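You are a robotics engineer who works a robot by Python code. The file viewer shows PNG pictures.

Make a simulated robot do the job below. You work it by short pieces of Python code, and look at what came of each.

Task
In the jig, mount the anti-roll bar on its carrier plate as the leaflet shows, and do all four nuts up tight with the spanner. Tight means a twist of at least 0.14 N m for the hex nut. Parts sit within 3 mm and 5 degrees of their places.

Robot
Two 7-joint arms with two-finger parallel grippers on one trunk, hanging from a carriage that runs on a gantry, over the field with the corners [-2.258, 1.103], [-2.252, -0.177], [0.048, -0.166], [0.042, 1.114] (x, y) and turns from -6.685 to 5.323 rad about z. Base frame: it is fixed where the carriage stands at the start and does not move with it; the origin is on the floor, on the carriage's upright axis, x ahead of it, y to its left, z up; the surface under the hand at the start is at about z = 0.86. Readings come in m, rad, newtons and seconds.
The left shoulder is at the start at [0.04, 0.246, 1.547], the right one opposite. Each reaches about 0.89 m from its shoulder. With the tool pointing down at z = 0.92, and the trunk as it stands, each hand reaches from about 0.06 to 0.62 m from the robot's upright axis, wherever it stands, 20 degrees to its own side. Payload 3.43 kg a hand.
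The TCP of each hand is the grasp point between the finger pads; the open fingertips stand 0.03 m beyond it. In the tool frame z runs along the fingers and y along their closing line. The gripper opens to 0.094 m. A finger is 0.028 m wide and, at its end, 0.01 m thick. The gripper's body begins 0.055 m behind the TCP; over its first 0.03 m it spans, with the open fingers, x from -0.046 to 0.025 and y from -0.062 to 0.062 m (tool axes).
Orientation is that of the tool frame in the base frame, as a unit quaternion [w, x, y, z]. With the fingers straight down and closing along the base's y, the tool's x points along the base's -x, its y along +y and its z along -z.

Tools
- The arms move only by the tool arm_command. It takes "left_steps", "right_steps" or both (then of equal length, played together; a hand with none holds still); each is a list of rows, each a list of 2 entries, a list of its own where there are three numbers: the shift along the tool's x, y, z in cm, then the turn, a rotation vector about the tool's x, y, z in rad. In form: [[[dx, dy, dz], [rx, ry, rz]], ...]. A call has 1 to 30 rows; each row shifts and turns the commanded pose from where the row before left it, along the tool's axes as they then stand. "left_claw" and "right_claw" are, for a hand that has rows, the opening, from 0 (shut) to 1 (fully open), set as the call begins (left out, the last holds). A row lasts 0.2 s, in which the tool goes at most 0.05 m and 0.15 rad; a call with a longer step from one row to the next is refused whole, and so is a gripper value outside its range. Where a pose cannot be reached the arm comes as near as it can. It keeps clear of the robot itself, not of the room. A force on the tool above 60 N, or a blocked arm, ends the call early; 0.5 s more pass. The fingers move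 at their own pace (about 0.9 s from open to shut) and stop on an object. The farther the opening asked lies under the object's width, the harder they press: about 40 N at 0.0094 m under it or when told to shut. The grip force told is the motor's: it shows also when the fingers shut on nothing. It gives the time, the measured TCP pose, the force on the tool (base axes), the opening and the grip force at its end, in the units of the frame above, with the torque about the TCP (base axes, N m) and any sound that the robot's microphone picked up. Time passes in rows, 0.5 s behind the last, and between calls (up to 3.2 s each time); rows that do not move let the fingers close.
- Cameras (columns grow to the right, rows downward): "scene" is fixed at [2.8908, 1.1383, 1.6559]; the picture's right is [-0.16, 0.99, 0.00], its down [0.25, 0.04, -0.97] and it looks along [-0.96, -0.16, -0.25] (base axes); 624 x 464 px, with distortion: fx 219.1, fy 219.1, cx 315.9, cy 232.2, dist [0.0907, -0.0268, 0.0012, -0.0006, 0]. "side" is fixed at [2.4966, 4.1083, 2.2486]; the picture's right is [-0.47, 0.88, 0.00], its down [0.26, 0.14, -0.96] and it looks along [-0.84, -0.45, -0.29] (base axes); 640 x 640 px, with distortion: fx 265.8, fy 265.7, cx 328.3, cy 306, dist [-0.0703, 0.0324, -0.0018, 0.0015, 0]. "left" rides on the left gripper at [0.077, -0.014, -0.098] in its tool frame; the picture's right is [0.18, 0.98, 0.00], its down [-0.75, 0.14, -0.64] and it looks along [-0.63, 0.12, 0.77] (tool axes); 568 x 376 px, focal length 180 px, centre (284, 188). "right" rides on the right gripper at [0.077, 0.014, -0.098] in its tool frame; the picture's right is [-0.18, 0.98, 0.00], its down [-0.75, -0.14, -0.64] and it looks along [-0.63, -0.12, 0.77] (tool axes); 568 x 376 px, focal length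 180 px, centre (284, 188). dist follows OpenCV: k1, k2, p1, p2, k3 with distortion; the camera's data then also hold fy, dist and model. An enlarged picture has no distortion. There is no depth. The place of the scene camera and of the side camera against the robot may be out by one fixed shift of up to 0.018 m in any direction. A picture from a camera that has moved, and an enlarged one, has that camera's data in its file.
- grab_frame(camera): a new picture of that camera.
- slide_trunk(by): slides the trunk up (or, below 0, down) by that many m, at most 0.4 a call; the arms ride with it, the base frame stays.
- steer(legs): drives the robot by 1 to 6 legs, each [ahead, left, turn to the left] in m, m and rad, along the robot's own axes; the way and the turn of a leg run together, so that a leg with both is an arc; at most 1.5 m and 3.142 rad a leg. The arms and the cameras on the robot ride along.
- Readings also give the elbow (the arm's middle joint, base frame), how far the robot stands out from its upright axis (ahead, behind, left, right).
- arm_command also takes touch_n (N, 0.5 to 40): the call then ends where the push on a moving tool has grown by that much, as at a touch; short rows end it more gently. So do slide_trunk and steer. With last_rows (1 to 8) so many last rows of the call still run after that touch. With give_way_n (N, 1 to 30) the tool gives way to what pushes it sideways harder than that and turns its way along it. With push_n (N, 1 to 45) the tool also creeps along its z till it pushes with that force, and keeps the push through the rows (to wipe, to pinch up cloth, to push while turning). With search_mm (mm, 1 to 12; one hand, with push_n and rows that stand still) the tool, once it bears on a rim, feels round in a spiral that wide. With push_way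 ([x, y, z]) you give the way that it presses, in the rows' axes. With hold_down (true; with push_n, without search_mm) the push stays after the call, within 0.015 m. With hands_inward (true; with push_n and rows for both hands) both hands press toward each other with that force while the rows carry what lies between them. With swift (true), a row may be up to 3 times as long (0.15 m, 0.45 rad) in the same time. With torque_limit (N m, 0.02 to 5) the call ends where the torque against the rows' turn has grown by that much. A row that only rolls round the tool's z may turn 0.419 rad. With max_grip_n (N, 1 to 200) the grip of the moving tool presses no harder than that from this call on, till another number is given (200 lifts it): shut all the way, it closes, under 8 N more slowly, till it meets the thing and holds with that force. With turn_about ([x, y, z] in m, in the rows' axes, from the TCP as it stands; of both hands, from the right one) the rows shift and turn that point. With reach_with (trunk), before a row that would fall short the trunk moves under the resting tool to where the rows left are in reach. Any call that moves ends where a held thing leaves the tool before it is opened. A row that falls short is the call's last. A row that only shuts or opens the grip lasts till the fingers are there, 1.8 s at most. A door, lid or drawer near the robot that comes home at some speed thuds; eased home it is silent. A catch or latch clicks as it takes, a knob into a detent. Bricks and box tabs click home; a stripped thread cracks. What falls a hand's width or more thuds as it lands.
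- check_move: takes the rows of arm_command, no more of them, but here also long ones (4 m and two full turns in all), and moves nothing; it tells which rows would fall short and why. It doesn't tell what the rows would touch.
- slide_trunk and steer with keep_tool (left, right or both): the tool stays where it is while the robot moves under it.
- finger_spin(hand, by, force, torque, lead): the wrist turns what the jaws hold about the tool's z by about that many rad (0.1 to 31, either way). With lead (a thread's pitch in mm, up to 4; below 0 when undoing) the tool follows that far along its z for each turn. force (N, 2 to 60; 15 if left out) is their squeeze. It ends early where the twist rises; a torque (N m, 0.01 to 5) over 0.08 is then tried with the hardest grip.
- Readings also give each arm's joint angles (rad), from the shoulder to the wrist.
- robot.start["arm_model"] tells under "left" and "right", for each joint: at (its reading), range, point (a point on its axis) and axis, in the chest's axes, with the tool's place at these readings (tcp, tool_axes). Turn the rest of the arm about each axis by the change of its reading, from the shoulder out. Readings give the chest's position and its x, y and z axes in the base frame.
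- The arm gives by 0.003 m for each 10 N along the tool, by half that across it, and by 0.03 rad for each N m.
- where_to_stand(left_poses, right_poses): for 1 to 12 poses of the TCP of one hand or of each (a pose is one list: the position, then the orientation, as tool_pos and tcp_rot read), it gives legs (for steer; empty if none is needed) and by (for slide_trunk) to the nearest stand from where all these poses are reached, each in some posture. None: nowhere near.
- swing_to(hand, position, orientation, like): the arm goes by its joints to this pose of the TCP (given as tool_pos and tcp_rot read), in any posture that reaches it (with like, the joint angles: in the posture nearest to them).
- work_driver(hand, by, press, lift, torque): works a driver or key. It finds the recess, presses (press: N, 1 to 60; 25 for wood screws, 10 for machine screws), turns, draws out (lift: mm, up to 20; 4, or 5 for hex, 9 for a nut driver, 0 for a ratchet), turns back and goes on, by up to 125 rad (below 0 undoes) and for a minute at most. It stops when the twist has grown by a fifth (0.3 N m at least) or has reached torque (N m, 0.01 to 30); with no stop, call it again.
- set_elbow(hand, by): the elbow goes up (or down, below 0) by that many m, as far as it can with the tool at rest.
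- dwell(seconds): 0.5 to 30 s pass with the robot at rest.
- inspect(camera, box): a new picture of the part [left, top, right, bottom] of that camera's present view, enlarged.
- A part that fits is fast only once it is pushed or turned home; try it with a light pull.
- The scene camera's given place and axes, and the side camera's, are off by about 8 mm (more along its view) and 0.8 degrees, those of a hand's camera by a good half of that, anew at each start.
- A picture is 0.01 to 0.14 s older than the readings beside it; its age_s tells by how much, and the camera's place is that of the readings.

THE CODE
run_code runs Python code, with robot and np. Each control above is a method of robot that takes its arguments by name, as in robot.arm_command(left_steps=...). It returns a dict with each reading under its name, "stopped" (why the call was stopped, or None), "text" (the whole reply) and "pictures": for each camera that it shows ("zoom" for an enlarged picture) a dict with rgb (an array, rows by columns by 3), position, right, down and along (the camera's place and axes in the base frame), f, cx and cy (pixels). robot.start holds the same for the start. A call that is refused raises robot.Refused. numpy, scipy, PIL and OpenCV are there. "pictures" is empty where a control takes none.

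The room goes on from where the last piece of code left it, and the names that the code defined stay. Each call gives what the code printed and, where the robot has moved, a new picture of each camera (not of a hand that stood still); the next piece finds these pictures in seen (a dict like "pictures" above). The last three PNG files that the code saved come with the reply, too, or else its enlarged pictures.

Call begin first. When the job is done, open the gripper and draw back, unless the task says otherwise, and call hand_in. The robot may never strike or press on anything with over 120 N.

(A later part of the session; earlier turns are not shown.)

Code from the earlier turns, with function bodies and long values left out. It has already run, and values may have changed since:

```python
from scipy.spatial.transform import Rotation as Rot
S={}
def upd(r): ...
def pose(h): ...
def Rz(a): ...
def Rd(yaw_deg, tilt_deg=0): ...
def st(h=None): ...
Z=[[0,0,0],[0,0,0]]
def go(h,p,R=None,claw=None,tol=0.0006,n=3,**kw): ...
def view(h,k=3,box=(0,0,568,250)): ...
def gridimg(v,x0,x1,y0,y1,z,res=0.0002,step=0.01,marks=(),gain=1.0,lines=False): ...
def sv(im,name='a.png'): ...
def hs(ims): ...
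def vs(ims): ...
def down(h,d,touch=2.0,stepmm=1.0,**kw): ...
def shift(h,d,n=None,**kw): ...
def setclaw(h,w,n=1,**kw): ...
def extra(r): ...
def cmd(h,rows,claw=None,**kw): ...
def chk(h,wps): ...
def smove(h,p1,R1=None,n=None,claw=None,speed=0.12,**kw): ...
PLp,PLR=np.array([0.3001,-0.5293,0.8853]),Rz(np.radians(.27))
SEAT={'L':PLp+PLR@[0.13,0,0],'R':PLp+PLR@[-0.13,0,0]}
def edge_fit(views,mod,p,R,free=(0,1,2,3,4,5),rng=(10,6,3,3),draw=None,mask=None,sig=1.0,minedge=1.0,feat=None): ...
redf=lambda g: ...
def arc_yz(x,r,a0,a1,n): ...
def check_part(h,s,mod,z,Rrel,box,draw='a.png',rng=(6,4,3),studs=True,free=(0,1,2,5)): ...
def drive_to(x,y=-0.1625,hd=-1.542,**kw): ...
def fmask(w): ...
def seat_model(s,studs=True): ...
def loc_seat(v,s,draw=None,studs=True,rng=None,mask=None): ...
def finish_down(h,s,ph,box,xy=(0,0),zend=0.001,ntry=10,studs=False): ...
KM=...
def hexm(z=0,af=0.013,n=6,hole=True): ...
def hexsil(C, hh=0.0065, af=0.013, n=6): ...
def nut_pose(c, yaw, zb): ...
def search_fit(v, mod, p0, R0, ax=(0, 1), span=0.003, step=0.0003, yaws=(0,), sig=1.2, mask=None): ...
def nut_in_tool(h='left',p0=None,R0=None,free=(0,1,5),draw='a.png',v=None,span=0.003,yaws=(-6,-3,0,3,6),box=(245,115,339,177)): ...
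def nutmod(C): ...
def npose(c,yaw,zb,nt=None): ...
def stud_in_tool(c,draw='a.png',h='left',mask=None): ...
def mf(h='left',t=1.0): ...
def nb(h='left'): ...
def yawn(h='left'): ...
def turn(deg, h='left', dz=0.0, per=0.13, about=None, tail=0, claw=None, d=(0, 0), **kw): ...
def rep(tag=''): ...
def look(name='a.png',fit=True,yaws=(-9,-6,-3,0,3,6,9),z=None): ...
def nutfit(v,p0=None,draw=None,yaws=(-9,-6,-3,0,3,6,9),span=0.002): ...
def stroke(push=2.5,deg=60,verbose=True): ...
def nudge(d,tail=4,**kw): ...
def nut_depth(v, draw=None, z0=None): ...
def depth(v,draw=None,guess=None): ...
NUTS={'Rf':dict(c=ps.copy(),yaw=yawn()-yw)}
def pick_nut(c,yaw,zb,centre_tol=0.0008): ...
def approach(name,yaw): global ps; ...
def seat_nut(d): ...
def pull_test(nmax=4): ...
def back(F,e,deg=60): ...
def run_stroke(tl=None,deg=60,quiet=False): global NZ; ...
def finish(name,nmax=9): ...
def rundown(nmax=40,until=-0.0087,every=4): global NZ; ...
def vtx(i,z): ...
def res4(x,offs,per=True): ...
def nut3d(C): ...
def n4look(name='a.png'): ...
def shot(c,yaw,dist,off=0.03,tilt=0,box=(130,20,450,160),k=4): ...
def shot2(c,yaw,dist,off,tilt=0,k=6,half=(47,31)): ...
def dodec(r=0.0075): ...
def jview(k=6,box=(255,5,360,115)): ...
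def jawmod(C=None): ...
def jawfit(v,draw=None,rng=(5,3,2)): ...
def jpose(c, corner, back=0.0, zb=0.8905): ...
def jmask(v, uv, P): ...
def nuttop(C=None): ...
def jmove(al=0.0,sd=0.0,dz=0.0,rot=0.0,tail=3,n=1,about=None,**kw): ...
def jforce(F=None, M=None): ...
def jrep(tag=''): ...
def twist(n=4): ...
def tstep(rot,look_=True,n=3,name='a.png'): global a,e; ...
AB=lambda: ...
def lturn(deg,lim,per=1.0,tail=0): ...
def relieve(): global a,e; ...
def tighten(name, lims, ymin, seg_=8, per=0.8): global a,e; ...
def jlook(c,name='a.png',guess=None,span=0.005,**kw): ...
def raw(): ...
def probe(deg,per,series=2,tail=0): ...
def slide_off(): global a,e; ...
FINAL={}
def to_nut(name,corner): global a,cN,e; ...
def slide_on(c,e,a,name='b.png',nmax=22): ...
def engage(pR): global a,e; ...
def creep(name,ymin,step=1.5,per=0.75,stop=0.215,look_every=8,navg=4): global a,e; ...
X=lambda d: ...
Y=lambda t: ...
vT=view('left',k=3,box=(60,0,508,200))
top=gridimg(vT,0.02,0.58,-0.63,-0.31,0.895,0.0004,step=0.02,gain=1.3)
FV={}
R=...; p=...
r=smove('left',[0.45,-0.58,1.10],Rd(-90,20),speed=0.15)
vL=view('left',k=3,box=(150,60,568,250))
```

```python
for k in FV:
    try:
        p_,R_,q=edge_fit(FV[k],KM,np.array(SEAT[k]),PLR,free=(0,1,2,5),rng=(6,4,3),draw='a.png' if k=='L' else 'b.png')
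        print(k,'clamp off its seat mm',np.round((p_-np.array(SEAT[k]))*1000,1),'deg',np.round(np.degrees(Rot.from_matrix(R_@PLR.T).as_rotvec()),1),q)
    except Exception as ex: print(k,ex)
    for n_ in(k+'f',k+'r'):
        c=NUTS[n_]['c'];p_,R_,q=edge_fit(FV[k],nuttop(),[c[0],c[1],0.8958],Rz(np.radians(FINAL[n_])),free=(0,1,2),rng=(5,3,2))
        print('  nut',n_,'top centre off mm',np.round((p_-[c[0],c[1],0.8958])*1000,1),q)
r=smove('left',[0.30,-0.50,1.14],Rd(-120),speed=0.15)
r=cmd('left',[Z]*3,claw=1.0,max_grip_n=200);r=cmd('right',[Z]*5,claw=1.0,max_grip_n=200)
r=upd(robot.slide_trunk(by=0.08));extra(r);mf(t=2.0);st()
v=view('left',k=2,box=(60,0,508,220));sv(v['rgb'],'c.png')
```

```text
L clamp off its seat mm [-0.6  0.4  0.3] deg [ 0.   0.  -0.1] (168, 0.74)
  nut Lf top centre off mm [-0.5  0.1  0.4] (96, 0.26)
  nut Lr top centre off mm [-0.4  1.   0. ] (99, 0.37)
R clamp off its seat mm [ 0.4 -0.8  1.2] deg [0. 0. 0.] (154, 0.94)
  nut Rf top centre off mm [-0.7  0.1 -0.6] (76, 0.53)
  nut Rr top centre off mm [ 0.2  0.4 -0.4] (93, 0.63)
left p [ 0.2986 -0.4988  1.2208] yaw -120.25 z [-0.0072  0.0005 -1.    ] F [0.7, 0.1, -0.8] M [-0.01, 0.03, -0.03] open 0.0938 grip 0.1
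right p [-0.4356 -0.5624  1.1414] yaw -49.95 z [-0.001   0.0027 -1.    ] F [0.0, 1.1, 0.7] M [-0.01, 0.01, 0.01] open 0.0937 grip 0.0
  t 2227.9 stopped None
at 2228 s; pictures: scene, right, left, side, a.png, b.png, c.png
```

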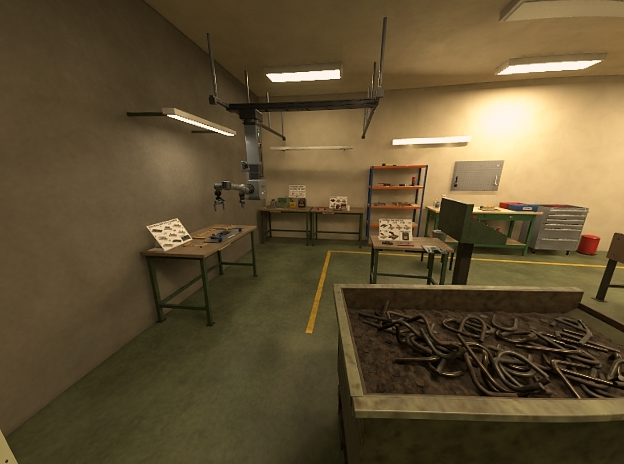

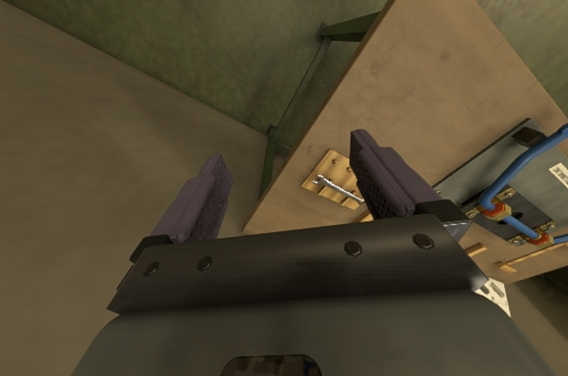

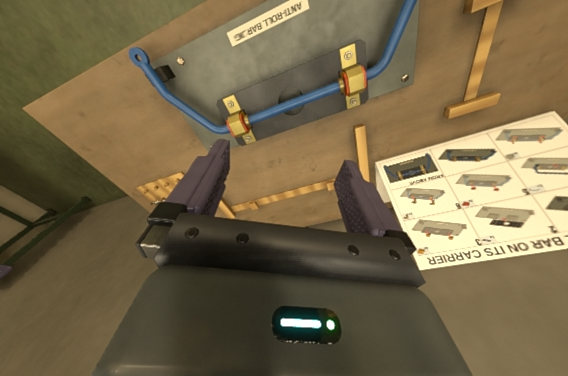

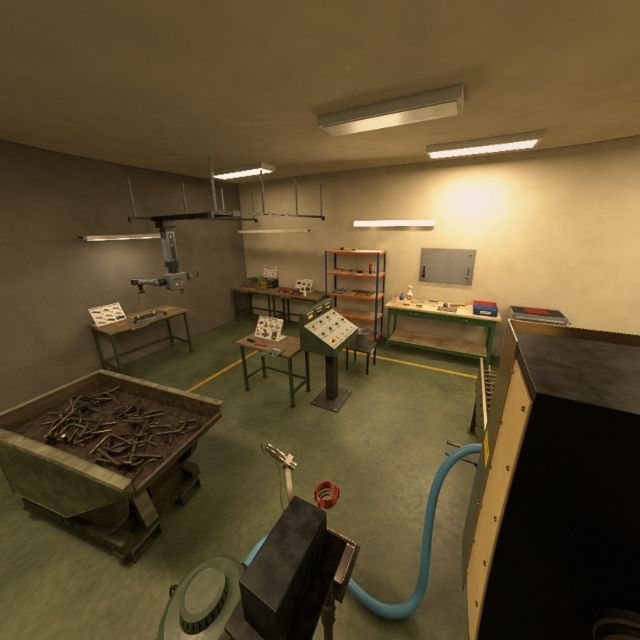

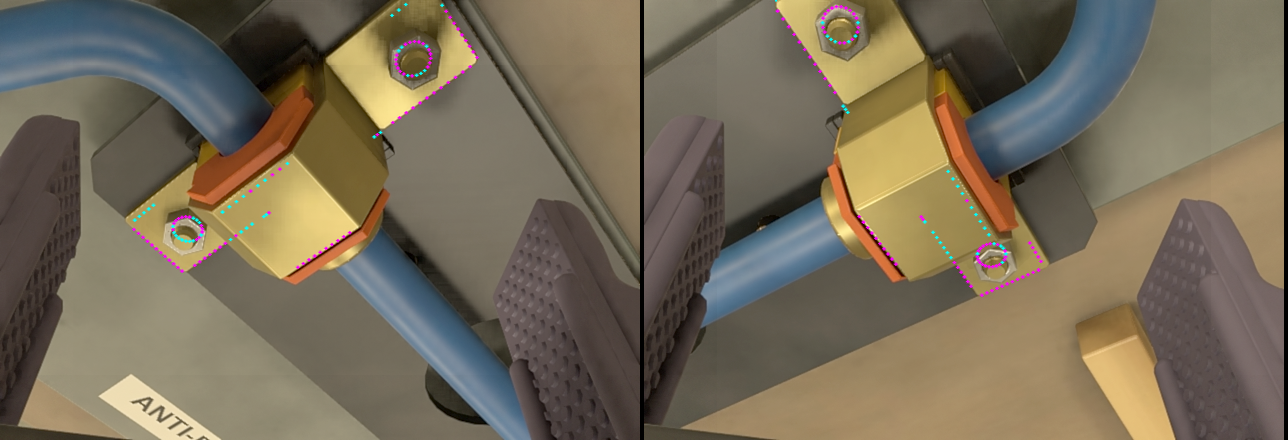

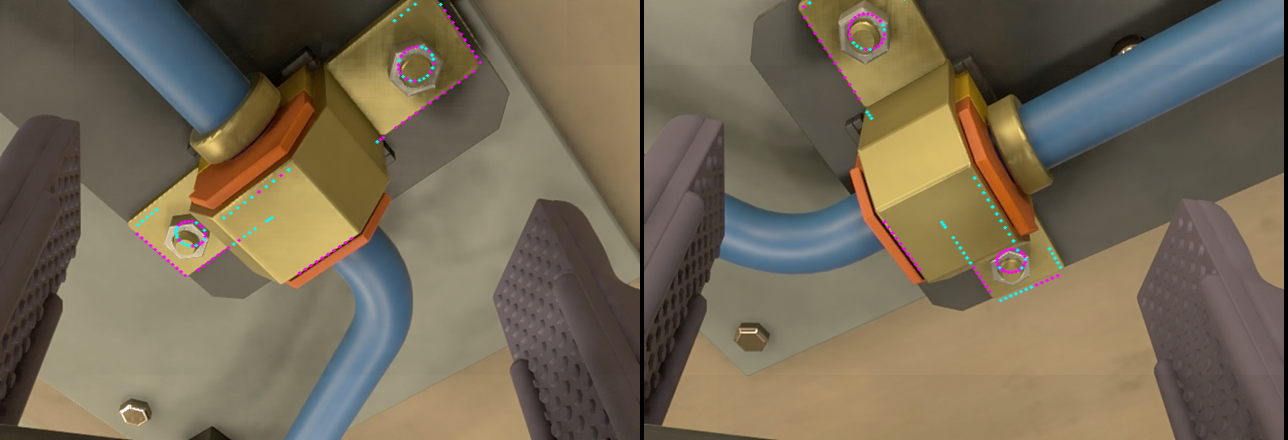

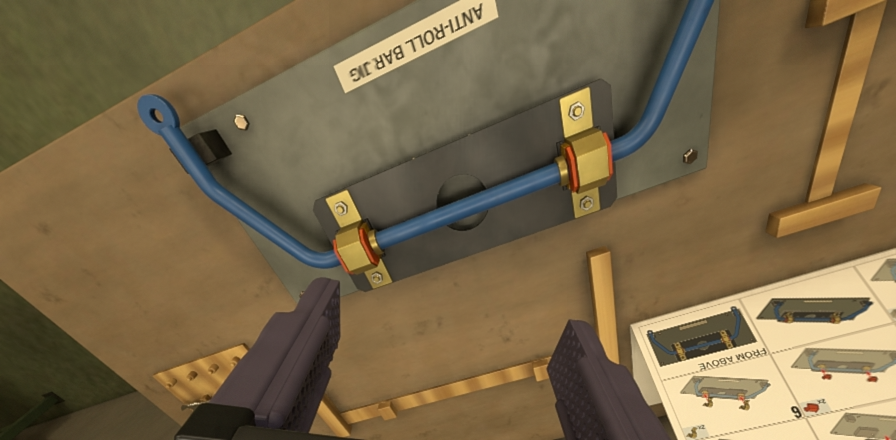

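Request:
hand_in()

```text
Handed in.
```

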